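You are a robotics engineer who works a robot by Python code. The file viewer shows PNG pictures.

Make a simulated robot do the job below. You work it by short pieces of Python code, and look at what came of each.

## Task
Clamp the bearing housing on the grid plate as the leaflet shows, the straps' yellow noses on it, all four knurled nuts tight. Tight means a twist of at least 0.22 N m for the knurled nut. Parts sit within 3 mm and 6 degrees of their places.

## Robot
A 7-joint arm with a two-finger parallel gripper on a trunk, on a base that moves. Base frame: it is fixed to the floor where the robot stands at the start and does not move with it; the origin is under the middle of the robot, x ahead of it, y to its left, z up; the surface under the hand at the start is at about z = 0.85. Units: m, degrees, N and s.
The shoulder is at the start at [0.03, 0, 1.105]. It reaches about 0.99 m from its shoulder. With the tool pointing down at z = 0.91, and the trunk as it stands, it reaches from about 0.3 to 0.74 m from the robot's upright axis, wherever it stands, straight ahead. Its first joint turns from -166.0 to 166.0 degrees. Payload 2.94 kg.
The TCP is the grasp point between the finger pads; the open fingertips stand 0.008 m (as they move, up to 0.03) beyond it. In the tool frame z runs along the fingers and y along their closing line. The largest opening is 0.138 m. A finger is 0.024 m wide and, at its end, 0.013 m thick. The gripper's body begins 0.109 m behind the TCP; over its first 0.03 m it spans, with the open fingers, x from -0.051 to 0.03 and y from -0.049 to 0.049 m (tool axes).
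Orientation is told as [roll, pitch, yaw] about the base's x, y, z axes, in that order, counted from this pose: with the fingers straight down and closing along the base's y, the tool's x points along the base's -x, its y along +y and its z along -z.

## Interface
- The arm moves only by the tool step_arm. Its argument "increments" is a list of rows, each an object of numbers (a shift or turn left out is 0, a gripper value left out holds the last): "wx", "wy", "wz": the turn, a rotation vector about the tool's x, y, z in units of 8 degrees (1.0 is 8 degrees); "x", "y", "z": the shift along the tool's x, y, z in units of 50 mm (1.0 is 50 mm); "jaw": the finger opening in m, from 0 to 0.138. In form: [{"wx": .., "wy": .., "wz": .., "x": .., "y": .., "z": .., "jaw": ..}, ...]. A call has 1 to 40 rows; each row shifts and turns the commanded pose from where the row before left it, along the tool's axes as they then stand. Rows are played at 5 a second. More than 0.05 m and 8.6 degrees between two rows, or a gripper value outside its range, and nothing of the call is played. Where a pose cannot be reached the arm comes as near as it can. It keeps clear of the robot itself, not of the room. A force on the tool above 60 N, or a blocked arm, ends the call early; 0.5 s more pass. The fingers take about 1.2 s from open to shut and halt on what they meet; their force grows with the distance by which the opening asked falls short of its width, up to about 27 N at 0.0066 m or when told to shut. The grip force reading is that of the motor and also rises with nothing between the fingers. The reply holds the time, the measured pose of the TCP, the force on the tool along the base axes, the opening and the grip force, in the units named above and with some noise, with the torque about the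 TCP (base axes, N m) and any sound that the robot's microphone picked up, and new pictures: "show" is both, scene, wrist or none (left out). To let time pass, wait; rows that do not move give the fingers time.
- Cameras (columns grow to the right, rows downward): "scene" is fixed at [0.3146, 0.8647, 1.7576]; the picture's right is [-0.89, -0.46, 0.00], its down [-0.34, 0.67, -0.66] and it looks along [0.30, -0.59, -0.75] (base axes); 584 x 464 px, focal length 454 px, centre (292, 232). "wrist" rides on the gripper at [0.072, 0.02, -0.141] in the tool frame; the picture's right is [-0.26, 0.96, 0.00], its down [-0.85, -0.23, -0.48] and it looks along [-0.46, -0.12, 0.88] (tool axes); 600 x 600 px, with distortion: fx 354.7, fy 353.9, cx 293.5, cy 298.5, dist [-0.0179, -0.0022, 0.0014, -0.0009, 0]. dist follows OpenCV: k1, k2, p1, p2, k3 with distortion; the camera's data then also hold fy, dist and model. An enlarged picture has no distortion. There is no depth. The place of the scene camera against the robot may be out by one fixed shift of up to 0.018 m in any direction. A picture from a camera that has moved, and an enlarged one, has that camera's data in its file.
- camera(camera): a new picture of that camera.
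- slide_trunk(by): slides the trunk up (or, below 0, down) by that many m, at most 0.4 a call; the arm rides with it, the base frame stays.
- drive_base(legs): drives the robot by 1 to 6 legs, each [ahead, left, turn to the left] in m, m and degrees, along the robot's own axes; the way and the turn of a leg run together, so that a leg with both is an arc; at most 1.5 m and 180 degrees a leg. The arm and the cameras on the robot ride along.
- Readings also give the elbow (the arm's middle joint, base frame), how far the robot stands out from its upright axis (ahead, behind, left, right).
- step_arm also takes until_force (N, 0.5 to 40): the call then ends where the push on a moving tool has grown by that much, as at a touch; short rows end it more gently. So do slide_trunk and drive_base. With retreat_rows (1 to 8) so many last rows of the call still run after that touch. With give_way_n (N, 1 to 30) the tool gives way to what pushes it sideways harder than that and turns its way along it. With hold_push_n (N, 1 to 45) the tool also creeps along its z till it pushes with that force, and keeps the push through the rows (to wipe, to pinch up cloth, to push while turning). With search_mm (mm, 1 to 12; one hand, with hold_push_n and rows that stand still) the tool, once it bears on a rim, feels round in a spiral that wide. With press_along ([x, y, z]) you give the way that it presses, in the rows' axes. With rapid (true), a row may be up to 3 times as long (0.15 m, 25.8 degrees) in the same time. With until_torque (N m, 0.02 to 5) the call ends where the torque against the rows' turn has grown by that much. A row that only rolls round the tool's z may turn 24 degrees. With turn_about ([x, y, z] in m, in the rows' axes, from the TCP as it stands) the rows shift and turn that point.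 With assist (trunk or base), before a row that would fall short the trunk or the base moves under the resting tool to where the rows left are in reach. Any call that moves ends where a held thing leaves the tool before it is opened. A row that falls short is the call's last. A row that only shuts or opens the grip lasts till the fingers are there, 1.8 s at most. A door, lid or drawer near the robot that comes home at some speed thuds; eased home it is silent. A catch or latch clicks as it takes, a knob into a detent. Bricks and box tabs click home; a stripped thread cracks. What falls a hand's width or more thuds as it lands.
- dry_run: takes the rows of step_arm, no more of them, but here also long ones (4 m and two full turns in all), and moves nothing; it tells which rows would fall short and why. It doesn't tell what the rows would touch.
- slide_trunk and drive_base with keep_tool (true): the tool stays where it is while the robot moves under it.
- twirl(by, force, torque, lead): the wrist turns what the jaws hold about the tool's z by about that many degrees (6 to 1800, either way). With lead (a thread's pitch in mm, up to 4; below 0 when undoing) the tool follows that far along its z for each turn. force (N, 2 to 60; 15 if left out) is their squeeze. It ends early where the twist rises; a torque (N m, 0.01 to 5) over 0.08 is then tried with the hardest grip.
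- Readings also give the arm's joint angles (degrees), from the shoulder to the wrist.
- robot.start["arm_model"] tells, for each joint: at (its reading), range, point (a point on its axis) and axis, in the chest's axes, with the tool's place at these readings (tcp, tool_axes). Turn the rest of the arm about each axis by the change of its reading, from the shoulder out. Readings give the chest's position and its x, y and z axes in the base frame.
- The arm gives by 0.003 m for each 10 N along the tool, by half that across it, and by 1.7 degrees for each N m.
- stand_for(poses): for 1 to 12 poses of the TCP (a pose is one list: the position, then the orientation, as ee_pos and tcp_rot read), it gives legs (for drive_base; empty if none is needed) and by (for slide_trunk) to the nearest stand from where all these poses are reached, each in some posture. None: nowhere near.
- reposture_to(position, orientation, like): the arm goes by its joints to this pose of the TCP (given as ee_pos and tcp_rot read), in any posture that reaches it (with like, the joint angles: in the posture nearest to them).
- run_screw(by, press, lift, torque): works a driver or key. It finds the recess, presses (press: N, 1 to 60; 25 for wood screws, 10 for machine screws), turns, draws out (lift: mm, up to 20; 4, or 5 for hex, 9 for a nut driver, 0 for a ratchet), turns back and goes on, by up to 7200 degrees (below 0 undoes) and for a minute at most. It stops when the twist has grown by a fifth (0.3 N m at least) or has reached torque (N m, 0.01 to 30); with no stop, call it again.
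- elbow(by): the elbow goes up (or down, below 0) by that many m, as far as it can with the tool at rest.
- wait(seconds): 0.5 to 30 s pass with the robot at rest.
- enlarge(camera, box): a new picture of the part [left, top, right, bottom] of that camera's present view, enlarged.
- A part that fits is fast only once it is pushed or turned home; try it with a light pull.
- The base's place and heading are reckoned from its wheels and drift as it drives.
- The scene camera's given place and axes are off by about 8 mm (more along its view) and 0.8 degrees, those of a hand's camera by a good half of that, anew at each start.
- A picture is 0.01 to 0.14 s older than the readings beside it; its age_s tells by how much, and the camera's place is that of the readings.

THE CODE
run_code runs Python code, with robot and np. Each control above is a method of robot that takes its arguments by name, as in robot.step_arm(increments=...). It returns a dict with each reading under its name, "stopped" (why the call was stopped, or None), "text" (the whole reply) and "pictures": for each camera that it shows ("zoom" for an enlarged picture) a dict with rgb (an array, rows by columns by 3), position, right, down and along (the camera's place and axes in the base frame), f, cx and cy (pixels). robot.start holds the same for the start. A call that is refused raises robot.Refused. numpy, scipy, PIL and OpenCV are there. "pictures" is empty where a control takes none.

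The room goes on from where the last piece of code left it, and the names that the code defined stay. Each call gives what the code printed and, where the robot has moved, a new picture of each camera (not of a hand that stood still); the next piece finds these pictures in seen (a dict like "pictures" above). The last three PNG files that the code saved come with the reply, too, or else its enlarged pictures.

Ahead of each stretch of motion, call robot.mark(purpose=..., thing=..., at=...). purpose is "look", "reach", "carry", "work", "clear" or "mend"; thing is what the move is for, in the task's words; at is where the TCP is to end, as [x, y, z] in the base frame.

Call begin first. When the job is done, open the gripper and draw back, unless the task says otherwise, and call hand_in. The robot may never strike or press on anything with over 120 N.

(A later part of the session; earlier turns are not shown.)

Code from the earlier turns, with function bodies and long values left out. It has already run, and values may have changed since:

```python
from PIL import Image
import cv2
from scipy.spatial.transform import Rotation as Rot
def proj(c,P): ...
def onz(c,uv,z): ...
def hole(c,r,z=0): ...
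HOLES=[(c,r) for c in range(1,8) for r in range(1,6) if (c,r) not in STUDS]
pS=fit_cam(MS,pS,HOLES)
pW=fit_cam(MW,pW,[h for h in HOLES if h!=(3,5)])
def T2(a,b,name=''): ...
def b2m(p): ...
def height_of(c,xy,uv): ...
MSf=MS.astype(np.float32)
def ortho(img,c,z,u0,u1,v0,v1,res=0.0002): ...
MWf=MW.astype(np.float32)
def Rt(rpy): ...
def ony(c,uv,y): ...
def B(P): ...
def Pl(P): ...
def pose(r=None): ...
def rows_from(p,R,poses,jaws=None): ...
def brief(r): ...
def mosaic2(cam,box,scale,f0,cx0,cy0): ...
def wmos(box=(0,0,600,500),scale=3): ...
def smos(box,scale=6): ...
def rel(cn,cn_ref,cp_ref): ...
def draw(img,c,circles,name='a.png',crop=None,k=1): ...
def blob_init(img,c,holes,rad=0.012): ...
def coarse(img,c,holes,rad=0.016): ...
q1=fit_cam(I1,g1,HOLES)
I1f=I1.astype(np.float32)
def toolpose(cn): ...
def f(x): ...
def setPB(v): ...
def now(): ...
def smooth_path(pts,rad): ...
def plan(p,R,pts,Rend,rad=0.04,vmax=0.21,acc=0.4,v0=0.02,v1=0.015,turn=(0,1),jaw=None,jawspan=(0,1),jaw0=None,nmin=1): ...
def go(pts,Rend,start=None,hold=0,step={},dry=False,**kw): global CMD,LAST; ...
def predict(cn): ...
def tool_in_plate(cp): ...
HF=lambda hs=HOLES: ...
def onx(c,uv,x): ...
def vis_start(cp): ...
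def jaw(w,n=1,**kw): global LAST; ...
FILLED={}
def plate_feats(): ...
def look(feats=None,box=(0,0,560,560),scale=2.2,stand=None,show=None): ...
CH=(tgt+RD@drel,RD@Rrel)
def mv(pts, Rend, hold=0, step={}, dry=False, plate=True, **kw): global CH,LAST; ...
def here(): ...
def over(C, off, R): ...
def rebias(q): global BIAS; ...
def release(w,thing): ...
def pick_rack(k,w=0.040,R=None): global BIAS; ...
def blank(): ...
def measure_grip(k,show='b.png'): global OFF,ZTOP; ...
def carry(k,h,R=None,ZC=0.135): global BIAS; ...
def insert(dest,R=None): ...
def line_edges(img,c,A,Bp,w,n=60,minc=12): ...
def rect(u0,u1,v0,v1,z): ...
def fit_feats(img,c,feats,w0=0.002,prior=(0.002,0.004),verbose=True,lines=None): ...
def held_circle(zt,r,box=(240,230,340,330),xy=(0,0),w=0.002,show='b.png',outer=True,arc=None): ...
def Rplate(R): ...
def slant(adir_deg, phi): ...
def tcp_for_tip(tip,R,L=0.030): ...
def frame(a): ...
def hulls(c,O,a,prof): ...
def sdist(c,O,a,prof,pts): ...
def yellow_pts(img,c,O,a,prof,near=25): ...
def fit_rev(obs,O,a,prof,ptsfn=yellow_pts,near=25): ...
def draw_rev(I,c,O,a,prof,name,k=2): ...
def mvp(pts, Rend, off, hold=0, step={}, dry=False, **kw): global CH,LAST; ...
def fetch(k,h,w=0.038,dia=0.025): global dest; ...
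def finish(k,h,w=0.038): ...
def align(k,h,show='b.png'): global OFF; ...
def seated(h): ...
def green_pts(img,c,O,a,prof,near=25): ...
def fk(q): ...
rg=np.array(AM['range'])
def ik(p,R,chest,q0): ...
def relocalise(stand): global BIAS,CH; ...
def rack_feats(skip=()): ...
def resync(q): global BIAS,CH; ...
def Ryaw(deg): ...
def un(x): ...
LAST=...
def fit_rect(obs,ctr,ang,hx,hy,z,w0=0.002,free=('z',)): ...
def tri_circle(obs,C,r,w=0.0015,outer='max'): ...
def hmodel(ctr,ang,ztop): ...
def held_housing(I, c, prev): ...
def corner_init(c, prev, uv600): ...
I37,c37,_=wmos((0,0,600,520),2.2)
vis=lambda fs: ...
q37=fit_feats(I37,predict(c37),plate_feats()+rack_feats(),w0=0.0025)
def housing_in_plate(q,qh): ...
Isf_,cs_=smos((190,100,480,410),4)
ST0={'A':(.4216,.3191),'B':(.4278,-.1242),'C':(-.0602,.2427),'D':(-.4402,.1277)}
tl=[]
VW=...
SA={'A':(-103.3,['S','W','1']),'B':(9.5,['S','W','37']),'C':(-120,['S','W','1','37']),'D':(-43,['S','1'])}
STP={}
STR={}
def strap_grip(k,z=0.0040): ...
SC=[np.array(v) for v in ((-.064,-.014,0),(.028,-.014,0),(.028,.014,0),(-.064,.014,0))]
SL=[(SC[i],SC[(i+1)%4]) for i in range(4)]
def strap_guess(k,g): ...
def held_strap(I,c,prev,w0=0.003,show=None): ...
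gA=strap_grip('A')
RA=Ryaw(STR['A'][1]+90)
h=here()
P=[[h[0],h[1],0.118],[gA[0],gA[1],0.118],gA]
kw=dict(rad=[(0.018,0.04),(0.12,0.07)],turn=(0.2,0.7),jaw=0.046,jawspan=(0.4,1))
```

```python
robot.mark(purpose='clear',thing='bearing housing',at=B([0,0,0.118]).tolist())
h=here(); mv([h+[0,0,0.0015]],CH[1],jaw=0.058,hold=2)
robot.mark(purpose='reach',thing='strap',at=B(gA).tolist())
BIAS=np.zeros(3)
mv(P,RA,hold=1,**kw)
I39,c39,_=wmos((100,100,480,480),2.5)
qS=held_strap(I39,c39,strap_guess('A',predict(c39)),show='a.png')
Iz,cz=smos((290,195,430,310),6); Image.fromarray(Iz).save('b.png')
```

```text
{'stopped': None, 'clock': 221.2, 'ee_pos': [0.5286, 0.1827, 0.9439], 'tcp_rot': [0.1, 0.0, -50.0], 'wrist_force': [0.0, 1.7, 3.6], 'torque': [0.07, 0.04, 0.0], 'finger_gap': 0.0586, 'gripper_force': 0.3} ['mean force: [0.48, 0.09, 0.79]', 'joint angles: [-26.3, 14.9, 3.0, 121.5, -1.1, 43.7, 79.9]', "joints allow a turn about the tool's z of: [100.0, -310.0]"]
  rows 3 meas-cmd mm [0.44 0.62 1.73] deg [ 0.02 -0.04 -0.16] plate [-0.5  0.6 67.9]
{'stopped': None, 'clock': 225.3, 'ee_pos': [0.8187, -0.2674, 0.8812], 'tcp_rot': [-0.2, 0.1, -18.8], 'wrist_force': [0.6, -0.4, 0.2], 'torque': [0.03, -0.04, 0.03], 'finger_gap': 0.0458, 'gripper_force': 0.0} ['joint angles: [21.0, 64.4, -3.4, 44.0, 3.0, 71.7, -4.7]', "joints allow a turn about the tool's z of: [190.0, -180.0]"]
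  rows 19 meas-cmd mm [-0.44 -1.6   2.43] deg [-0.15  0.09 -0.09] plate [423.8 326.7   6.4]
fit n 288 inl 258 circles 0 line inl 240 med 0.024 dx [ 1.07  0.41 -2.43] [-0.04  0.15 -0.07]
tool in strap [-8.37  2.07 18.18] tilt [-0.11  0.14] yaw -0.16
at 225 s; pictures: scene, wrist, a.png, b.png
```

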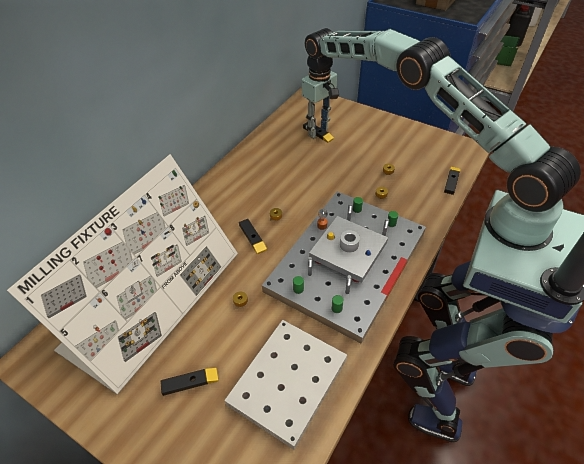

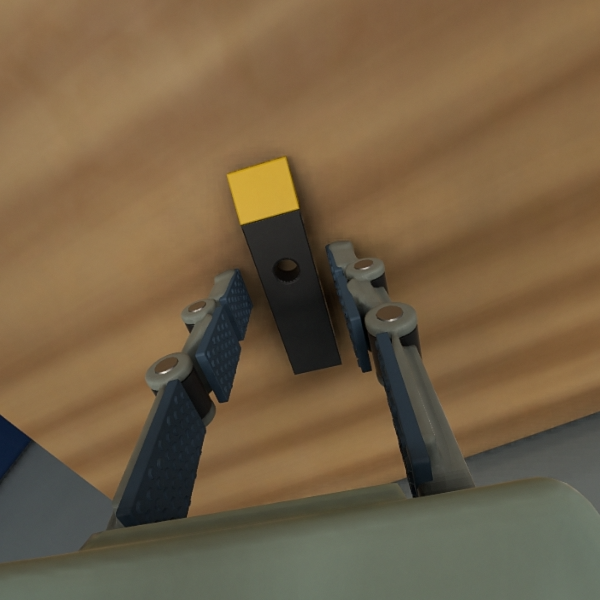

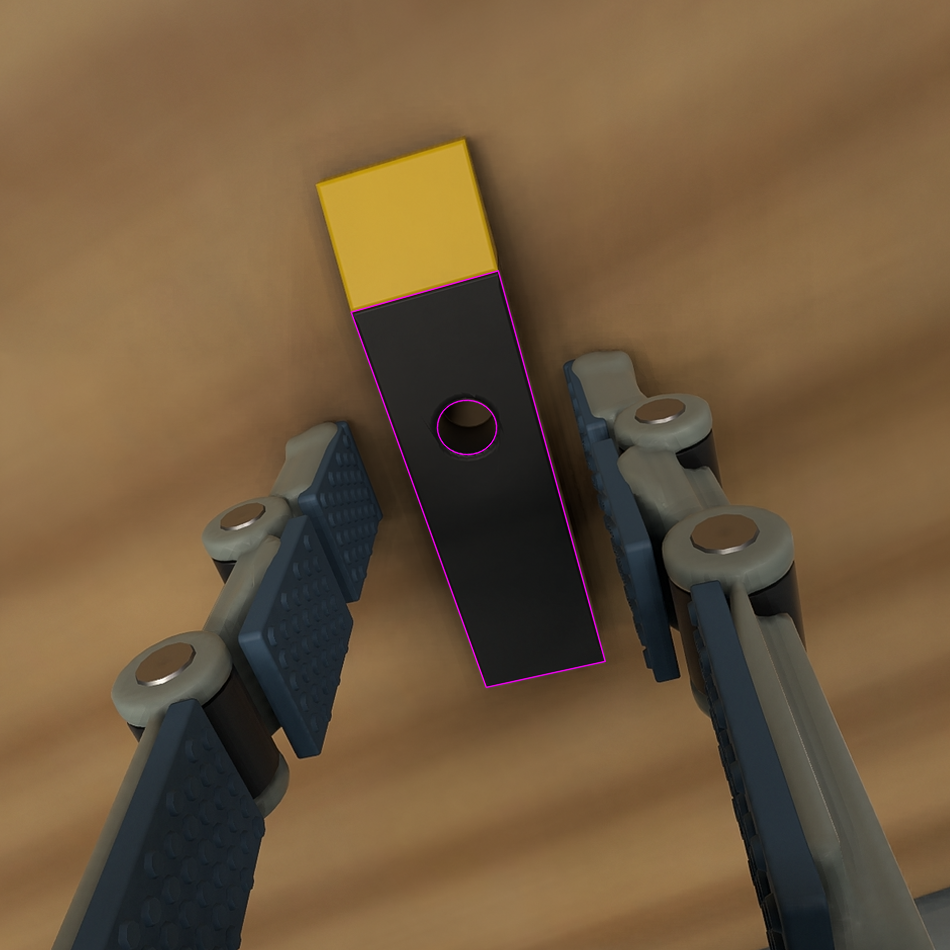

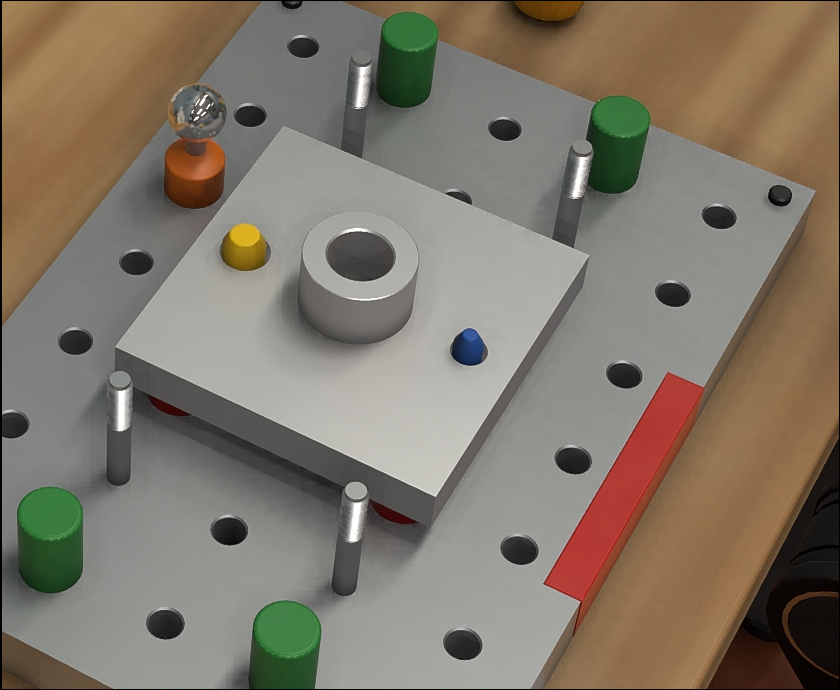

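```python
jaw(0.0220,2)
I40,c40,_=wmos((160,120,420,420),3)
qS=held_strap(I40,c40,dict(qS,p=qS['p']-[0,0.002,0]),show='a.png')
```

```text
{'stopped': None, 'clock': 226.5, 'ee_pos': [0.8192, -0.2678, 0.8812], 'tcp_rot': [-0.1, 0.1, -18.8], 'wrist_force': [-0.3, 1.1, 0.1], 'torque': [-0.03, 0.04, 0.0], 'finger_gap': 0.0282, 'gripper_force': 26.4} ['mean force: [0.22, 0.6, 0.38]', 'joint angles: [21.1, 64.6, -3.3, 43.6, 3.1, 71.9, -4.8]', "joints allow a turn about the tool's z of: [190.0, -180.0]"]
fit n 251 inl 196 circles 1 line inl 172 med 0.029 dx [0.16 0.41 0.61] [-0.16  0.05  0.16]
tool in strap [-8.38 -0.12 18.79] tilt [-0.16 -0.02] yaw 0.0
at 227 s; pictures: scene, wrist, a.png
```

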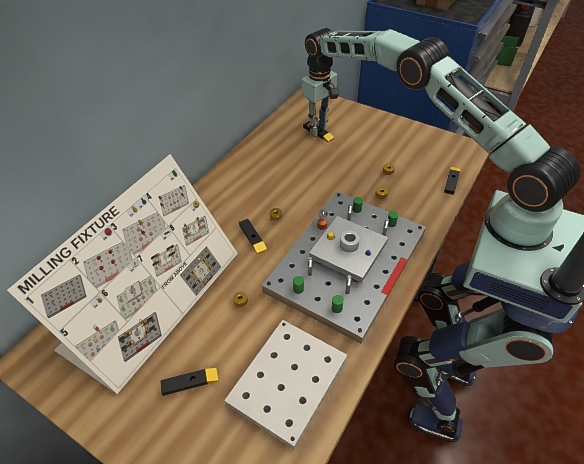

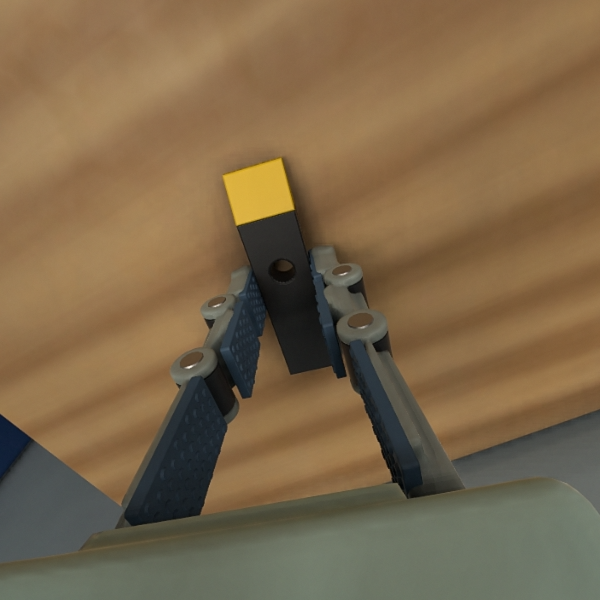

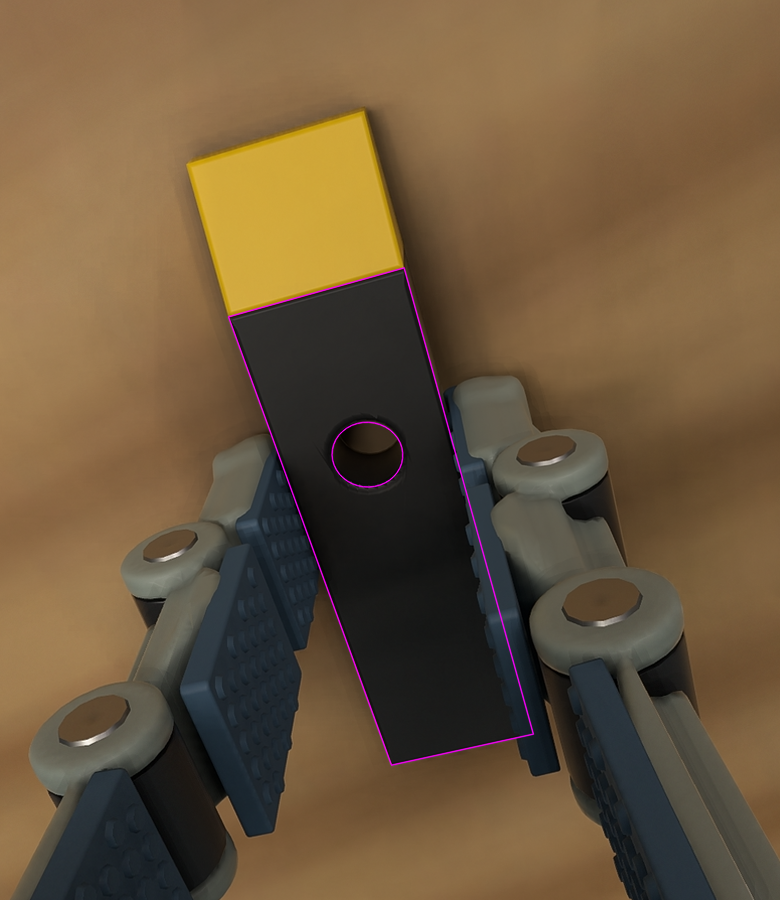

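```python
HID=[(c_,r_) for c_ in (3,4,5) for r_ in (2,3,4)]
def plate_feats():
    F_=HF([h for h in HOLES if h not in FILLED and h not in HID])
    for h,k in FILLED.items():
        if k[0]=='g': F_.append((hole(*h,0.0345),0.0125,True))
    return F_
def strap_in_plate(q,qs):
    Rr=q['R']@qs['R'].T; t=q['p']-Rr@qs['p']
    print('strap hole top',np.round(t*1e3,2),'yaw',round(np.degrees(np.arctan2(Rr[1,0],Rr[0,0])),2),'normal tilt',np.round(np.degrees(Rr[:2,2]),2)); return t,Rr
def strap_look(qS,show='a.png'):
    I,c,_=wmos((0,0,600,500),2.4)
    qS=held_strap(I,c,qS,w0=0.002)
    q=fit_feats(I,predict(c),plate_feats()+rack_feats(),w0=0.0025)
    p,R=tool_in_plate(q); print('tool',np.round(p*1e3,2),np.round(np.degrees(R[:2,2]),2),'cmd',np.round(here()*1e3,2))
    t,Rr=strap_in_plate(q,qS)
    im=draw(I,q,[f[:2] for f in plate_feats()+rack_feats() if (np.array(f[0])-q['p'])@q['R'][:,2]>0.05]+[(t,0.0058)],None)
    cv2.polylines(im,[np.int32((proj(qS,np.array(SC))-0.5)*16)],True,(255,0,255),1,cv2.LINE_AA,4); Image.fromarray(im).save(show)
    return I,q,qS,t,Rr
dest=hole(6,4)+[0.0084,0,0]
robot.mark(purpose='carry',thing='strap',at=B(dest+[0,0,0.068]).tolist())
h=here()
mv([[h[0],h[1],0.045],[0.26,0.18,0.106],dest+[0,0,0.106],dest+[0,0,0.099]],Ryaw(-90),rad=[(0.03,0.05),0.08,(0.03,0.006)],vmax=0.18,acc=0.25,v0=0.012,v1=0.01,turn=(0.1,0.9),hold=2)
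I41,q41,qS,tS,RrS=strap_look(qS)
```

```text
{'stopped': None, 'clock': 230.2, 'ee_pos': [0.5693, 0.0707, 0.9741], 'tcp_rot': [-0.3, -0.2, -95.1], 'wrist_force': [0.1, -0.1, -3.6], 'torque': [-0.04, -0.03, 0.05], 'finger_gap': 0.0282, 'gripper_force': 26.5} ['mean force: [-0.12, 0.05, -3.89]', 'joint angles: [-25.0, 11.9, -14.8, 119.6, 3.8, 49.3, 102.9]', "joints allow a turn about the tool's z of: [70.0, -290.0]"]
  rows 18 meas-cmd mm [-0.69 -0.46  0.38] deg [-0.16  0.39 -0.08] plate [108.9  49.4  99.4]
fit n 246 inl 161 circles 0 line inl 144 med 0.038 dx [-0.45 -0.43  0.5 ] [ 0.13 -0.19 -0.03]
tool in strap [-8.35 -0.19 19.09] tilt [0.03 0.11] yaw -0.03
fit n 494 inl 390 circles 7 line inl 74 med 0.045 dx [-0.11  0.71 -0.49] [ 0.08 -0.   -0.05]
tool [108.8   50.21  98.86] [ 0.2  -0.29] cmd [108.4  50.   99. ]
strap hole top [100.52  49.97  79.74] yaw 179.91 normal tilt [-0.23  0.18]
at 230 s; pictures: scene, wrist, a.png
```

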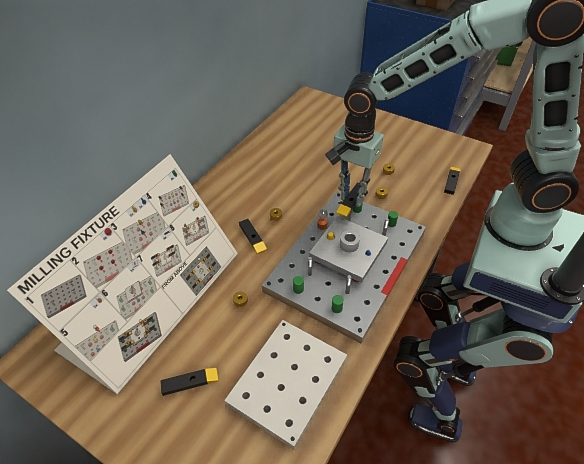

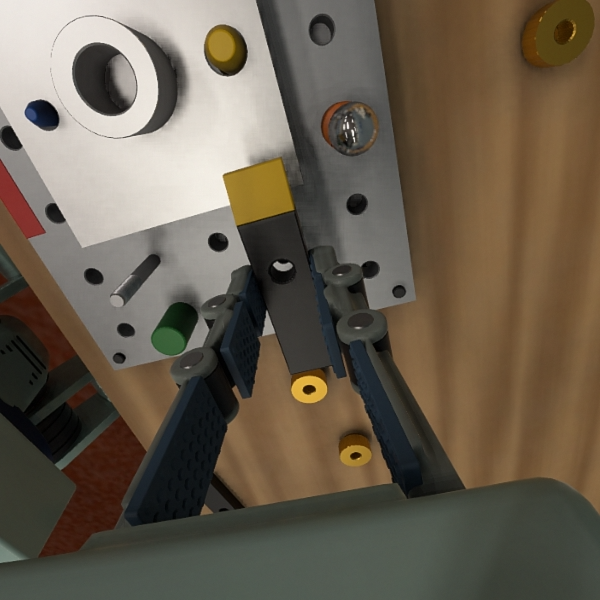

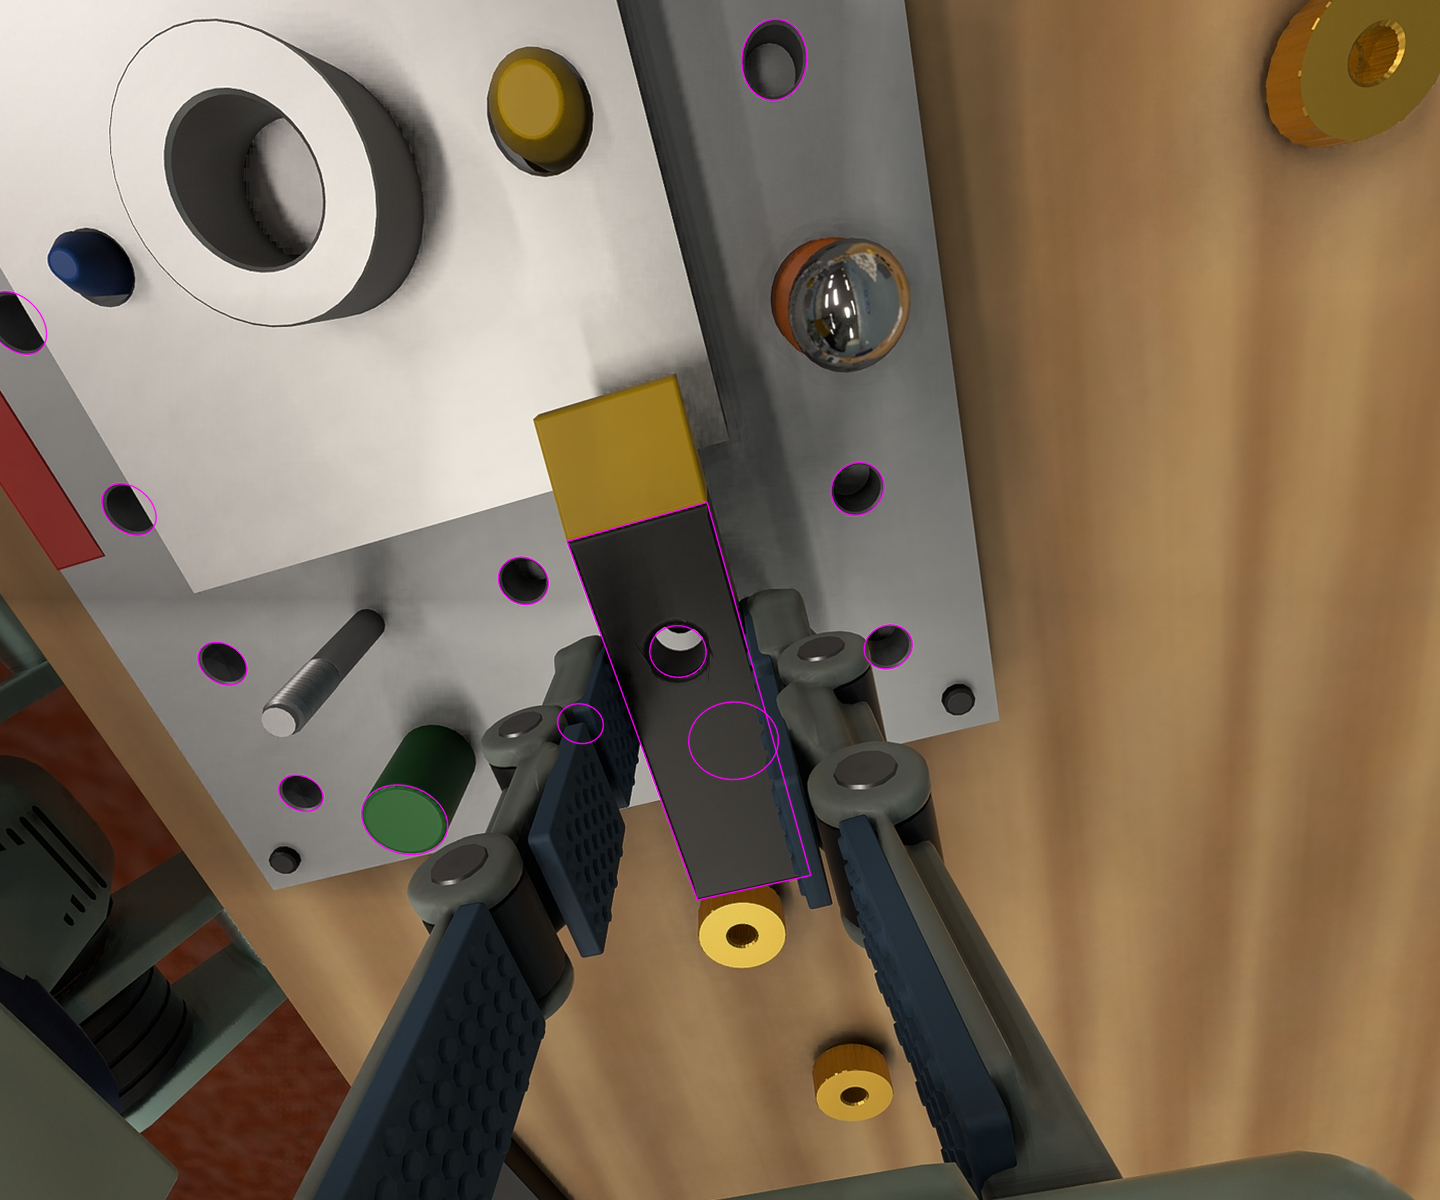

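```python
def strap_down(q,t,Rr,stud,nose):
    rebias(q); h=here(); d=np.r_[stud[:2]-t[:2],0]
    yaw=np.degrees(np.arctan2(Rr[1,0],Rr[0,0])); e=(nose-yaw+180)%360-180
    Rn=Rot.from_euler('z',e,degrees=True).as_matrix()@CH[1]
    return mv([h+d+[0,0,-0.003],h+d+[0,0,0.050-t[2]-0.0018]],Rn,rad=0.002,vmax=0.025,hold=2,step=dict(until_force=8))
strap_down(q41,tS-[0.0002,0,0],RrS,hole(6,4),180)
I42,q42,qS,tS,RrS=strap_look(qS)
```

```text
{'stopped': None, 'clock': 232.2, 'ee_pos': [0.5691, 0.0706, 0.946], 'tcp_rot': [-0.2, -0.2, -95.0], 'wrist_force': [-1.1, 0.2, 1.5], 'torque': [-0.03, -0.02, -0.01], 'finger_gap': 0.0282, 'gripper_force': 26.6} ['mean force: [-0.9, -0.27, 1.22]', 'joint angles: [-24.4, 15.0, -14.4, 121.4, 5.1, 44.3, 101.8]', "joints allow a turn about the tool's z of: [120.0, -330.0]"]
  rows 9 meas-cmd mm [ 0.17 -1.44  1.5 ] deg [-0.21  0.22 -0.09] plate [109.5  50.3  69. ]
fit n 238 inl 185 circles 0 line inl 171 med 0.033 dx [ 0.54 -0.01 -0.25] [-0.01  0.18 -0.02]
tool in strap [-8.24 -0.2  19.08] tilt [-0.15  0.1 ] yaw -0.05
fit n 432 inl 360 circles 7 line inl 68 med 0.044 dx [-0.5  -0.24 -0.08] [ 0.01  0.04 -0.11]
tool [108.85  49.98  68.82] [ 0.18 -0.19] cmd [108.48  50.24  67.32]
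strap hole top [100.62  49.75  49.74] yaw 179.95 normal tilt [-0.03  0.09]
at 232 s; pictures: scene, wrist, a.png
```

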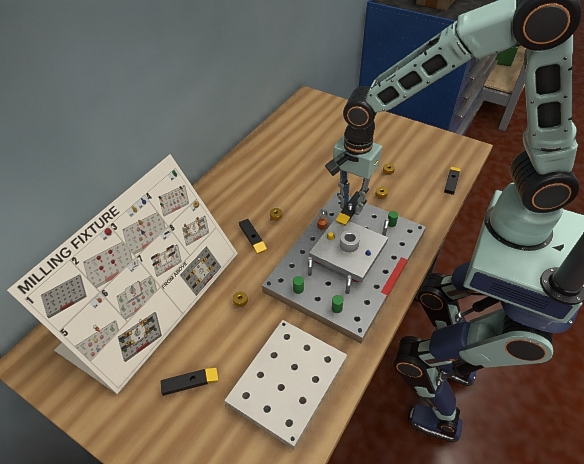

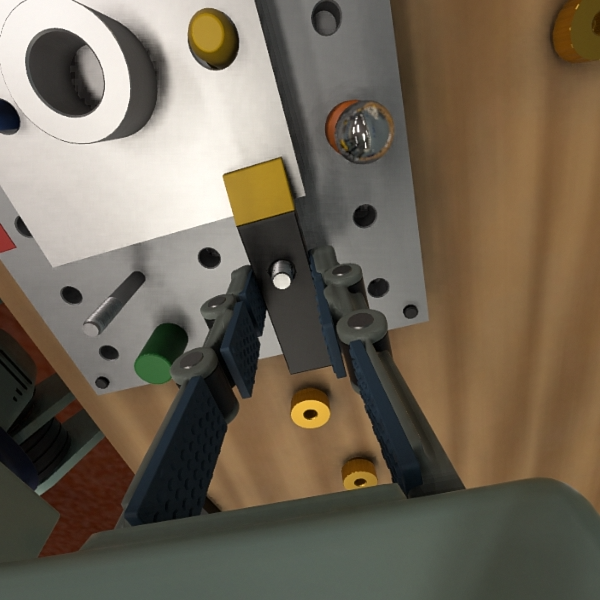

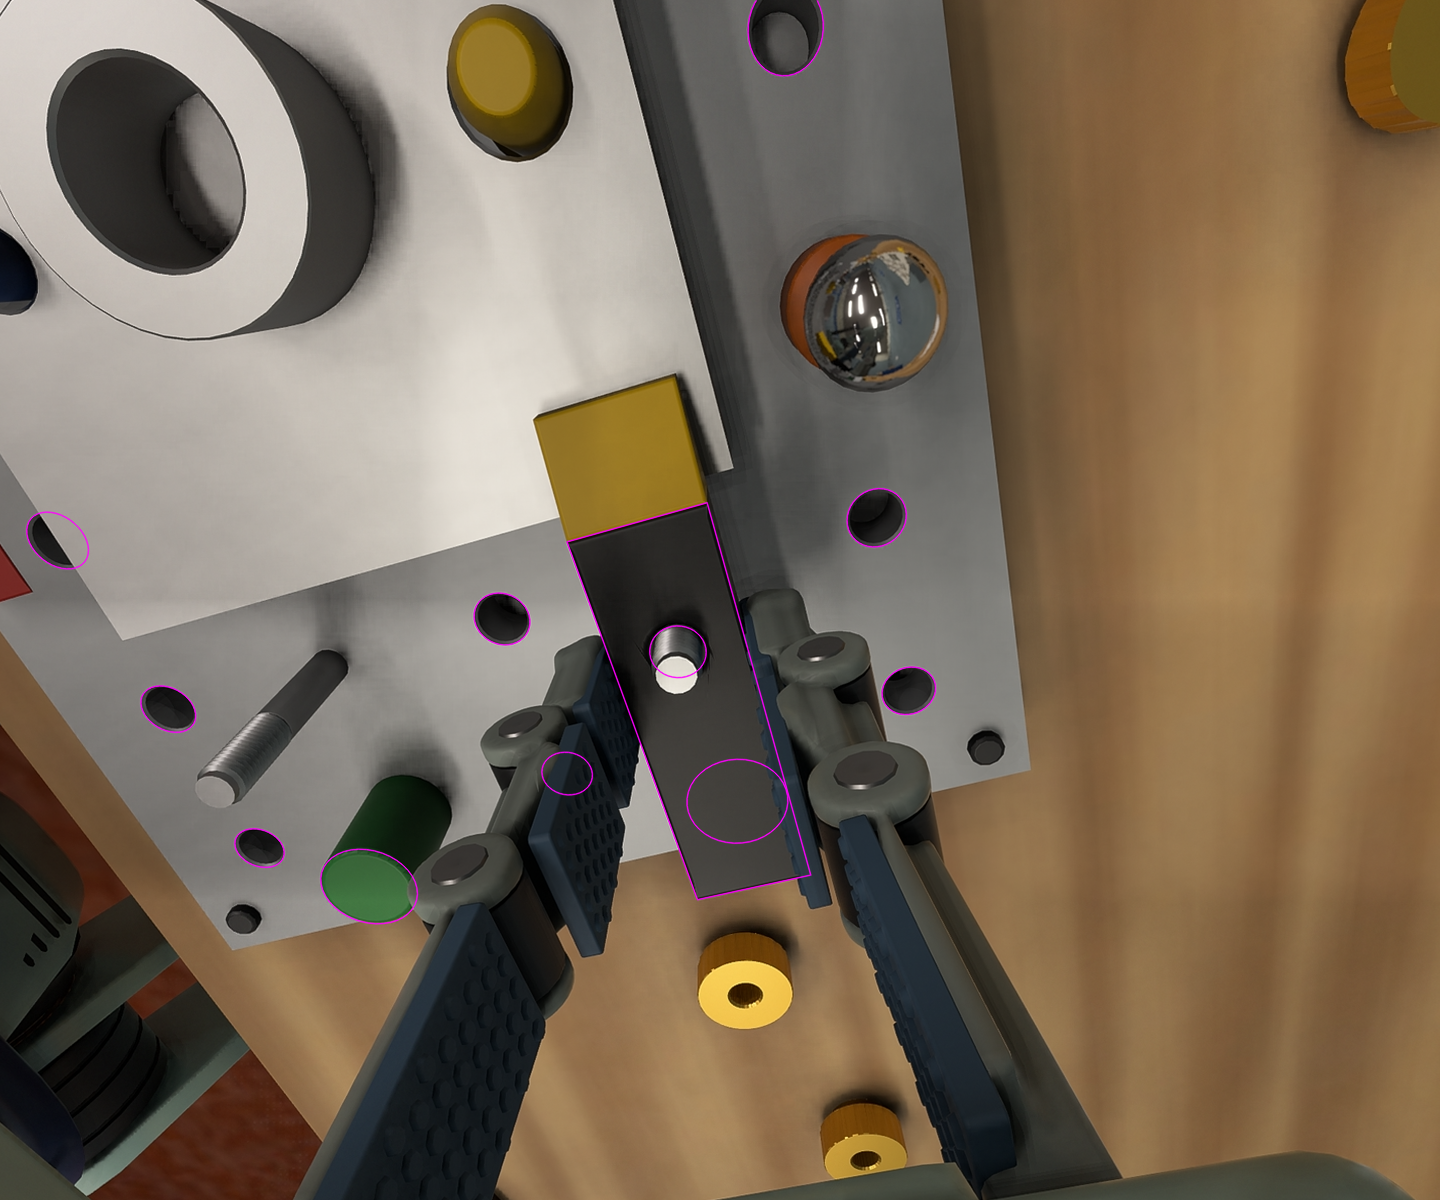

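```python
def let_go(w,thing,up=0.001):
    robot.mark(purpose='clear',thing=thing,at=(CH[0]+[0,0,0.05]).tolist())
    mv([here()+[0,0,up]],CH[1],jaw=w,hold=2)
let_go(0.042,'strap')
h=here(); mv([[h[0],h[1],0.125]],CH[1],v1=0.03)
goal=B([-0.05,-0.44,0]); x,y,th=LAST['robot x, y, heading']; print(goal,x,y,th)
leg=[float(goal[0]-0.156),float(goal[1]+0.0062),0.0]; print(leg)
gD=strap_grip('D')
robot.mark(purpose='reach',thing='strap',at=B(gD).tolist())
LAST=robot.drive_base(legs=[leg]); print(LAST['text'])
I43,q43=relocalise(3)
```

```text
{'stopped': None, 'clock': 232.9, 'ee_pos': [0.569, 0.0706, 0.9459], 'tcp_rot': [-0.2, -0.2, -95.0], 'wrist_force': [-0.3, -0.5, 0.2], 'torque': [0.02, -0.05, -0.03], 'finger_gap': 0.0416, 'gripper_force': 0.1} ['mean force: [-0.18, -0.18, -0.29]', 'joint angles: [-24.5, 15.0, -14.4, 121.5, 5.1, 44.3, 101.8]', "joints allow a turn about the tool's z of: [120.0, -330.0]"]
  rows 3 meas-cmd mm [ 0.02 -1.45  0.41] deg [-0.21  0.2  -0.08] plate [109.5  50.2  68.9]
{'stopped': None, 'clock': 234.1, 'ee_pos': [0.5695, 0.0689, 1.002], 'tcp_rot': [-0.1, -0.3, -95.0], 'wrist_force': [-1.0, 0.5, -0.5], 'torque': [-0.02, 0.03, 0.01], 'finger_gap': 0.0416, 'gripper_force': 0.1} ['joint angles: [-25.3, 9.2, -14.9, 117.8, 2.8, 53.5, 103.8]', "joints allow a turn about the tool's z of: [70.0, -280.0]"]
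  rows 4 meas-cmd mm [-0.18 -0.97  1.88] deg [-0.11  0.17 -0.14] plate [109.1  49.9 127. ]
[0.0956 0.2716 0.8758] 0.1548 -0.0087 -0.0
[-0.06044111143994993, 0.2777932302982098, 0.0]
clock: 237.3
ee_pos: [0.508, 0.3511, 1.0026]
tcp_rot: [-0.2, -0.2, -95.3]
wrist_force: [1.1, 0.3, 0.1]
torque: [0.02, 0.01, 0.0]
finger_gap: 0.0416
gripper_force: 0.1
joint angles: [-25.3, 9.3, -14.9, 117.8, 2.7, 53.5, 103.8]
elbow: [0.2126, 0.3071, 1.4562]
trunk travel left (down, up): [-0.326, 0.128]
robot x, y, heading: [0.0991, 0.2742, -0.4]
stands out: [0.463, 0.283, 0.283, 0.283]
chest position: [0.0968, 0.276, 1.1046]
chest axes: [[1.0, -0.0068, -0.0001], [0.0068, 1.0, 0.0002], [0.0001, -0.0002, 1.0]]
coarse n 9 0.04209217672415184 [ 1.0143  0.9918  0.0564  1.7415 -1.3962  0.7106]
fit n 1237 inl 737 circles 14 line inl 227 med 0.114 dx [ 0.04  0.19 -0.24] [-0.03 -0.   -0.02]
fit n 1237 inl 739 circles 14 line inl 228 med 0.114 dx [ 0. -0.  0.] [0. 0. 0.]
[0.528  0.1848 0.8756] -95.05261497902715
tool [-163.8388  -33.408   125.3851] [ 0.2275 -0.192 ]
at 237 s; pictures: scene, wrist, a.png
```

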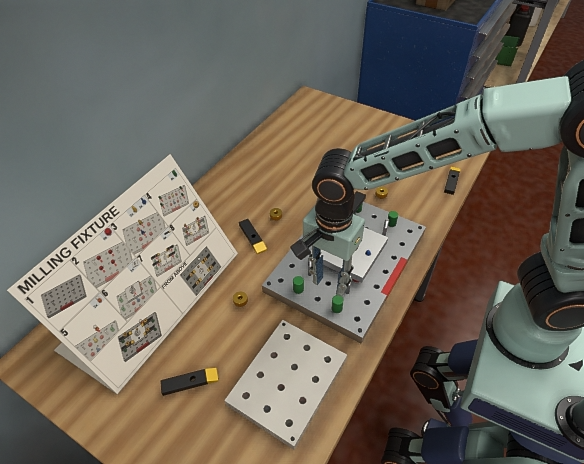

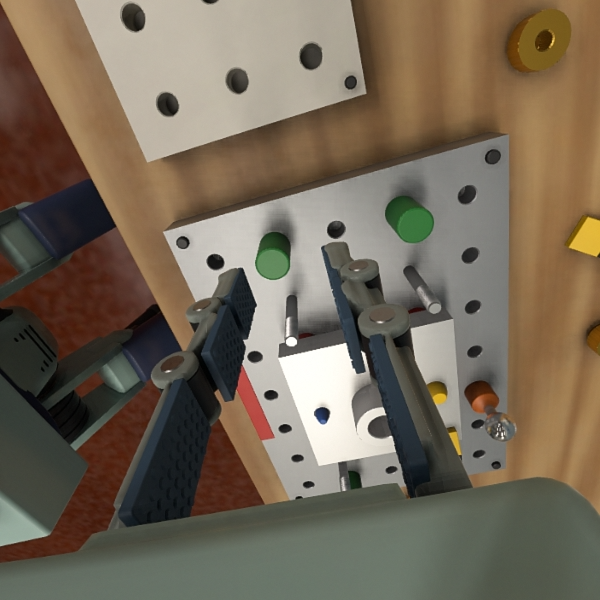

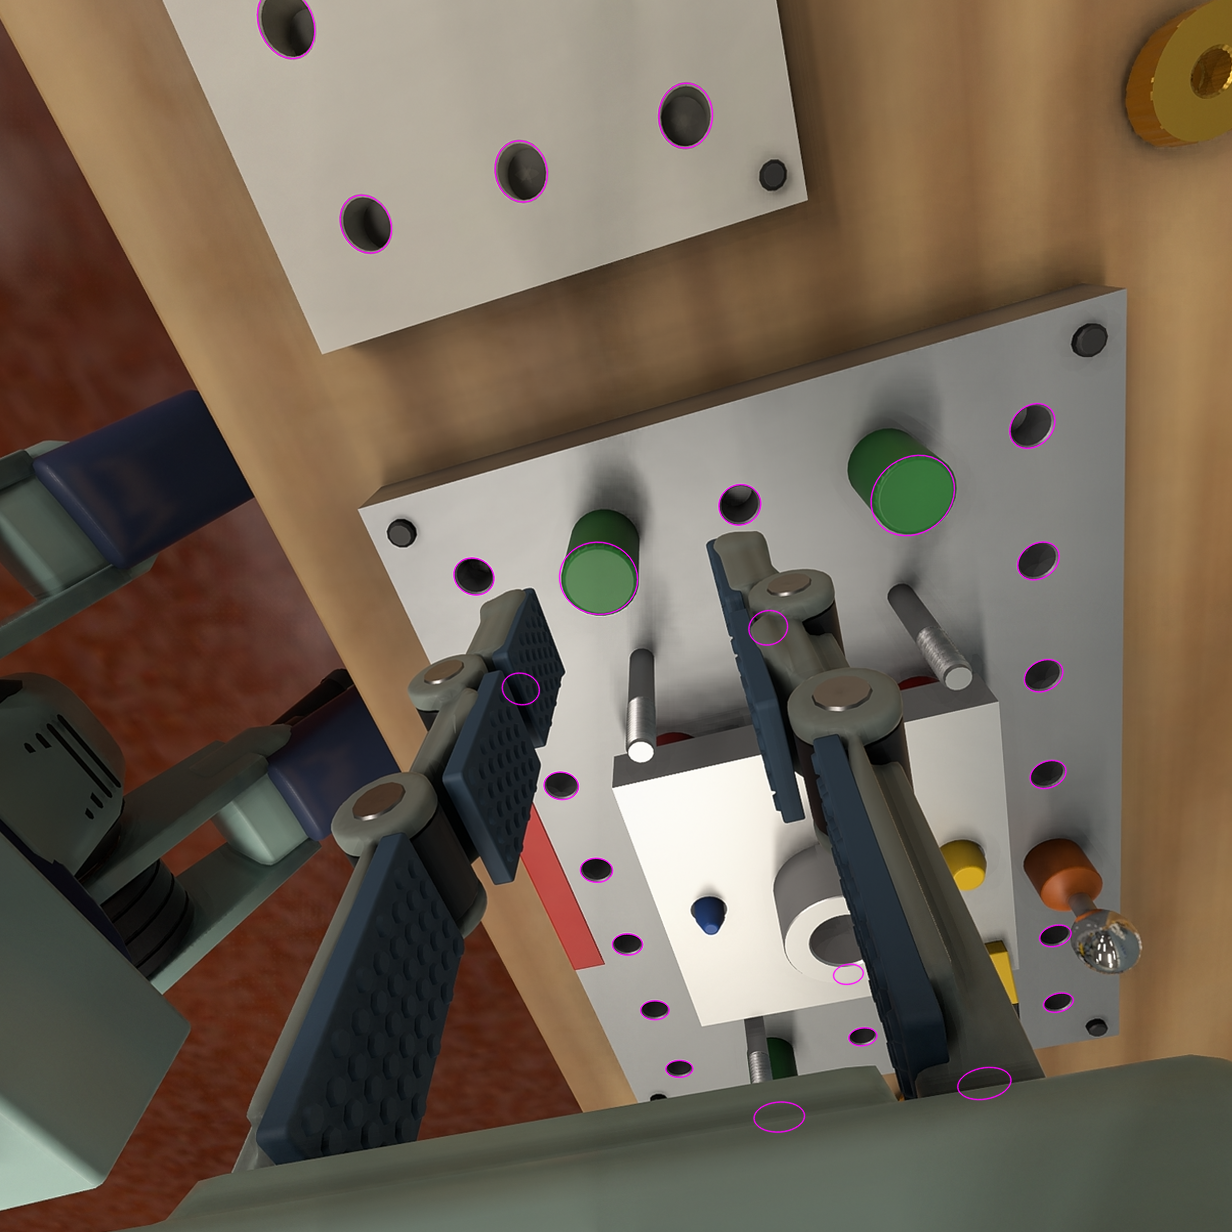

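```python
cS1=dict(pS,f=453.8,cx=292,cy=232)
print(onz(cS1,np.array([[118,393],[237,256]],float),-0.028))
RDg=Ryaw(STR['D'][1]-90)
h=here(); P=[[gD[0],gD[1],0.118],gD]
kw=dict(rad=[(0.15,0.07)],turn=(0,0.7),jaw=0.046,jawspan=(0.1,1))
ps_=mv(P,RDg,dry=True,**kw)
chest=np.array(LAST['chest position']); q0_=np.array(LAST['joint angles'])
for p_,R_ in ps_[::3]+[ps_[-1]]:
    q0_,e_=ik(p_,R_,chest,q0_); print(np.round(q0_),round(e_,2))
print(rg)
```

```text
[[-0.5408  0.2433 -0.028 ]
 [-0.1283  0.2475 -0.028 ]]
12 every row is in reach
[-18.  10.  -6. 116.   1.  54. 108.] 0.0
[-23.  23.  -3.  99.   1.  59. 135.] 0.0
[-29.  40.  -3.  72.   2.  68. 161.] 0.0
[-31.  58.  -1.  50.   1.  72. 168.] 0.0
[-31.  61.  -1.  51.   1.  68. 169.] 0.0
[[-164.  164.]
 [ -84.  118.]
 [-147.  147.]
 [   2.  147.]
 [-164.  164.]
 [-115.  115.]
 [-172.  172.]]
at 237 s; pictures: scene, wrist
```

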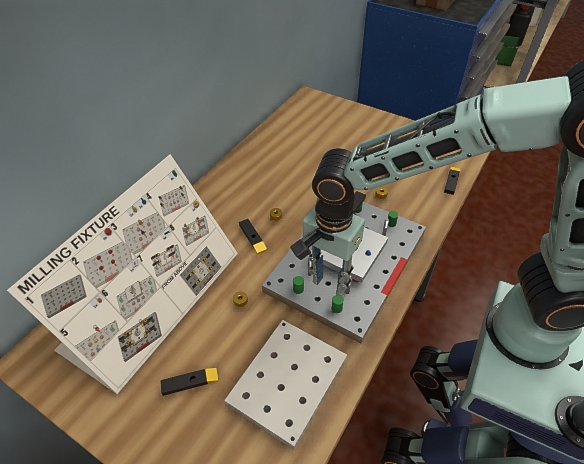

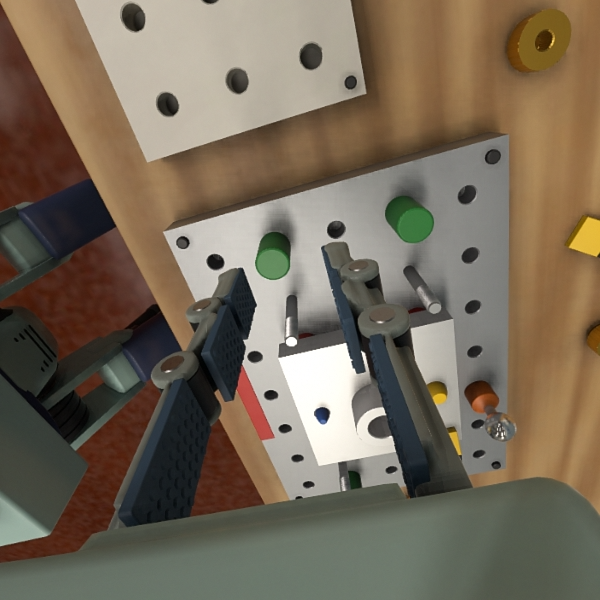

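```python
mv(P,RDg,hold=1,**kw)
I44,c44,_=wmos((140,120,440,440),3)
qS=held_strap(I44,c44,strap_guess('D',predict(c44)),show='a.png')
p,R=tool_in_plate(qS)
if abs(p[1])<0.004 and abs(p[0]+0.009)<0.004 and 0.0165<p[2]<0.0205:
    pre=p.copy(); jaw(0.0225,2)
    I45,c45,_=wmos((160,120,420,420),3)
    qS=held_strap(I45,c45,dict(qS,p=qS['p']-[0,p[1],0]),show='b.png')
```

```text
{'stopped': None, 'clock': 240.3, 'ee_pos': [0.6996, 0.6184, 0.8802], 'tcp_rot': [-0.3, -0.2, -138.1], 'wrist_force': [0.4, -0.2, -0.6], 'torque': [-0.01, -0.03, 0.02], 'finger_gap': 0.0455, 'gripper_force': 0.0} ['joint angles: [-37.4, 61.5, -14.8, 51.1, 14.2, 69.0, 162.7]', "joints allow a turn about the tool's z of: [10.0, -360.0]"]
  rows 13 meas-cmd mm [ 0.65 -1.72  1.73] deg [0.06 0.14 0.02] plate [-445.7  134.1    5.7]
fit n 288 inl 247 circles 0 line inl 228 med 0.024 dx [-0.37 -1.44 -1.05] [-0.04  0.08 -0.05]
tool in strap [-8.93  0.11 18.59] tilt [-0.01 -0.18] yaw 179.97
{'stopped': None, 'clock': 241.2, 'ee_pos': [0.6996, 0.6183, 0.8803], 'tcp_rot': [-0.4, -0.2, -138.1], 'wrist_force': [0.5, 0.5, 0.0], 'torque': [0.07, 0.01, -0.02], 'finger_gap': 0.0282, 'gripper_force': 21.1} ['mean force: [0.45, 0.02, -0.03]', 'joint angles: [-37.3, 61.5, -14.8, 51.1, 14.2, 69.0, 162.6]', "joints allow a turn about the tool's z of: [10.0, -360.0]"]
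fit n 265 inl 211 circles 1 line inl 189 med 0.026 dx [ 0.46  0.37 -0.13] [-0.04 -0.02 -0.01]
tool in strap [-8.41  0.25 18.51] tilt [ 0.01 -0.22] yaw 179.95
at 241 s; pictures: scene, wrist, a.png, b.png
```

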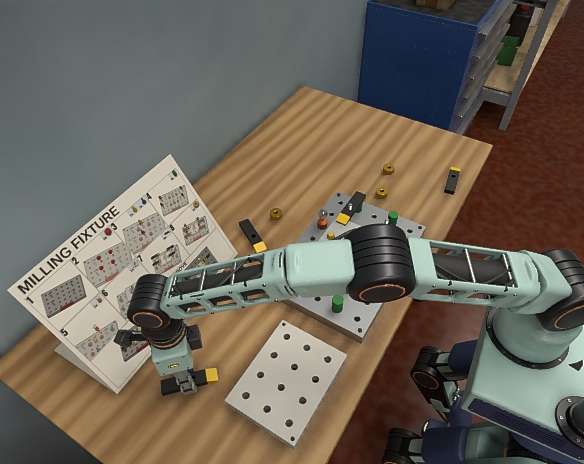

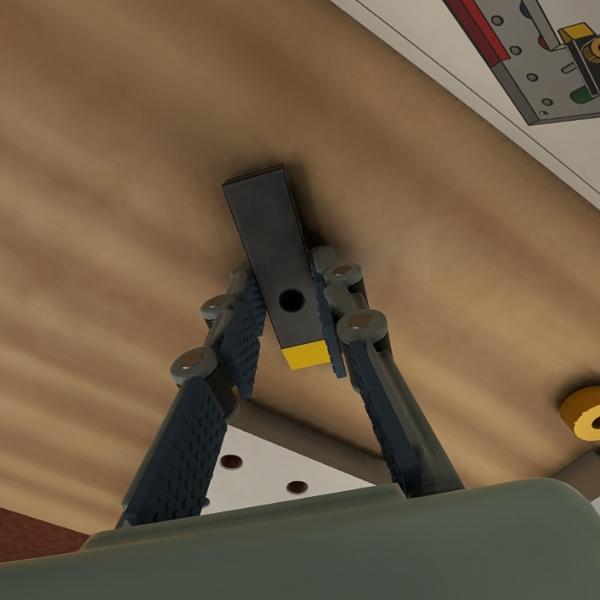

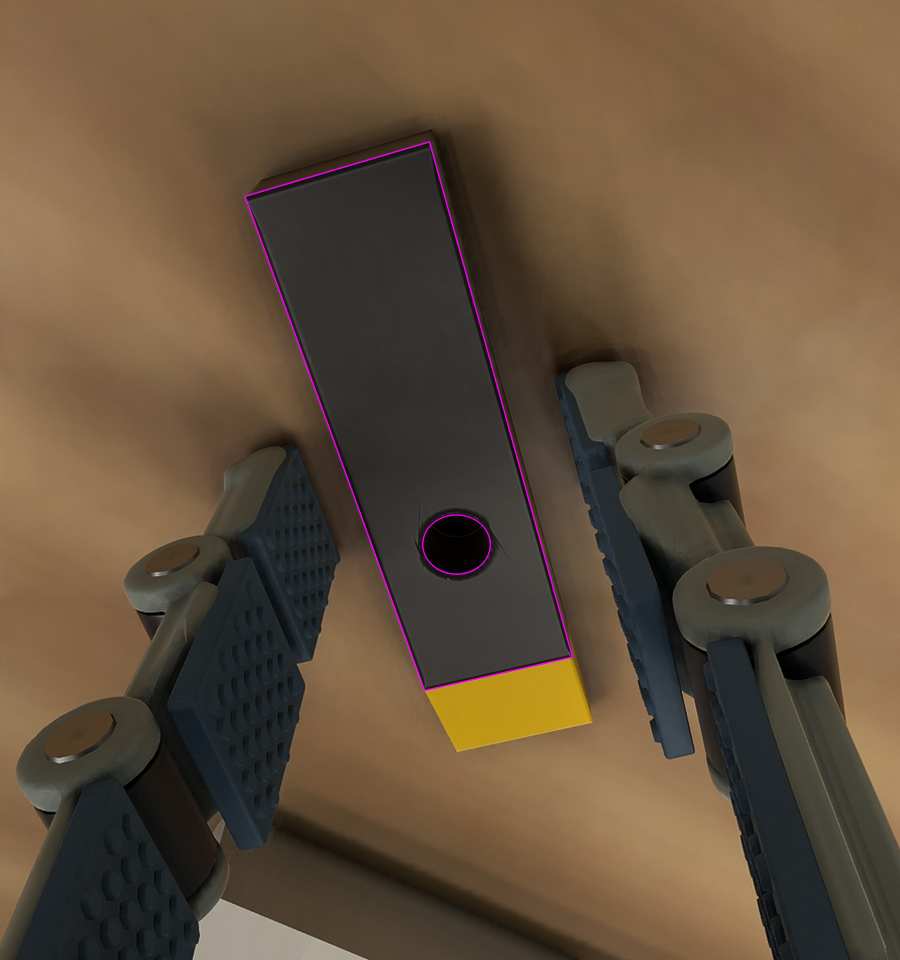

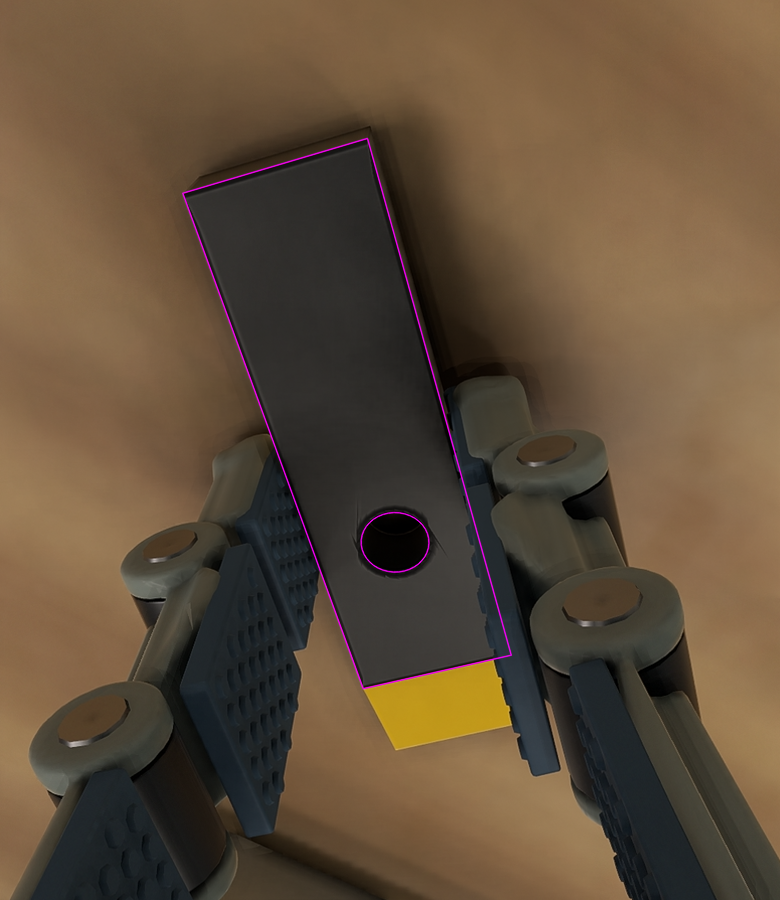

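```python
FILLED[(7,4)]='x'
dest=hole(2,4)+[-0.0085,0.0002,0]
robot.mark(purpose='carry',thing='strap',at=B(dest+[0,0,0.068]).tolist())
h=here()
mv([[h[0],h[1],0.045],[-0.27,0.09,0.106],dest+[0,0,0.106],dest+[0,0,0.0985]],Ryaw(-90),rad=[(0.03,0.05),0.07,(0.03,0.006)],vmax=0.18,acc=0.25,v0=0.012,v1=0.01,turn=(0.1,0.9),hold=2)
I46,q46,qS,tS,RrS=strap_look(qS)
```

```text
{'stopped': None, 'clock': 244.8, 'ee_pos': [0.5871, 0.2899, 0.9742], 'tcp_rot': [-0.1, 0.2, -95.0], 'wrist_force': [0.3, 0.0, -2.7], 'torque': [0.0, -0.06, 0.02], 'finger_gap': 0.0282, 'gripper_force': 21.2} ['mean force: [0.24, -0.34, -3.42]', 'joint angles: [-12.8, 21.4, -13.3, 105.9, 6.2, 53.4, 91.3]', "joints allow a turn about the tool's z of: [130.0, -320.0]"]
  rows 17 meas-cmd mm [1.57 0.72 2.53] deg [0.19 0.16 0.11] plate [-109.4   51.7  101. ]
fit n 263 inl 200 circles 0 line inl 184 med 0.03 dx [ 0.13 -0.02  0.22] [0.01 0.06 0.  ]
tool in strap [-8.44  0.25 18.65] tilt [-0.05 -0.21] yaw 179.96
fit n 840 inl 639 circles 11 line inl 188 med 0.052 dx [ 0.06 -2.02 -2.36] [ 0.09 -0.02 -0.  ]
tool [-109.25   49.9    98.66] [-0.16 -0.09] cmd [-108.5   50.2   98.5]
strap hole top [-100.84   49.71   80.  ] yaw 0.15 normal tilt [ 0.11 -0.13]
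at 245 s; pictures: scene, wrist, a.png
```

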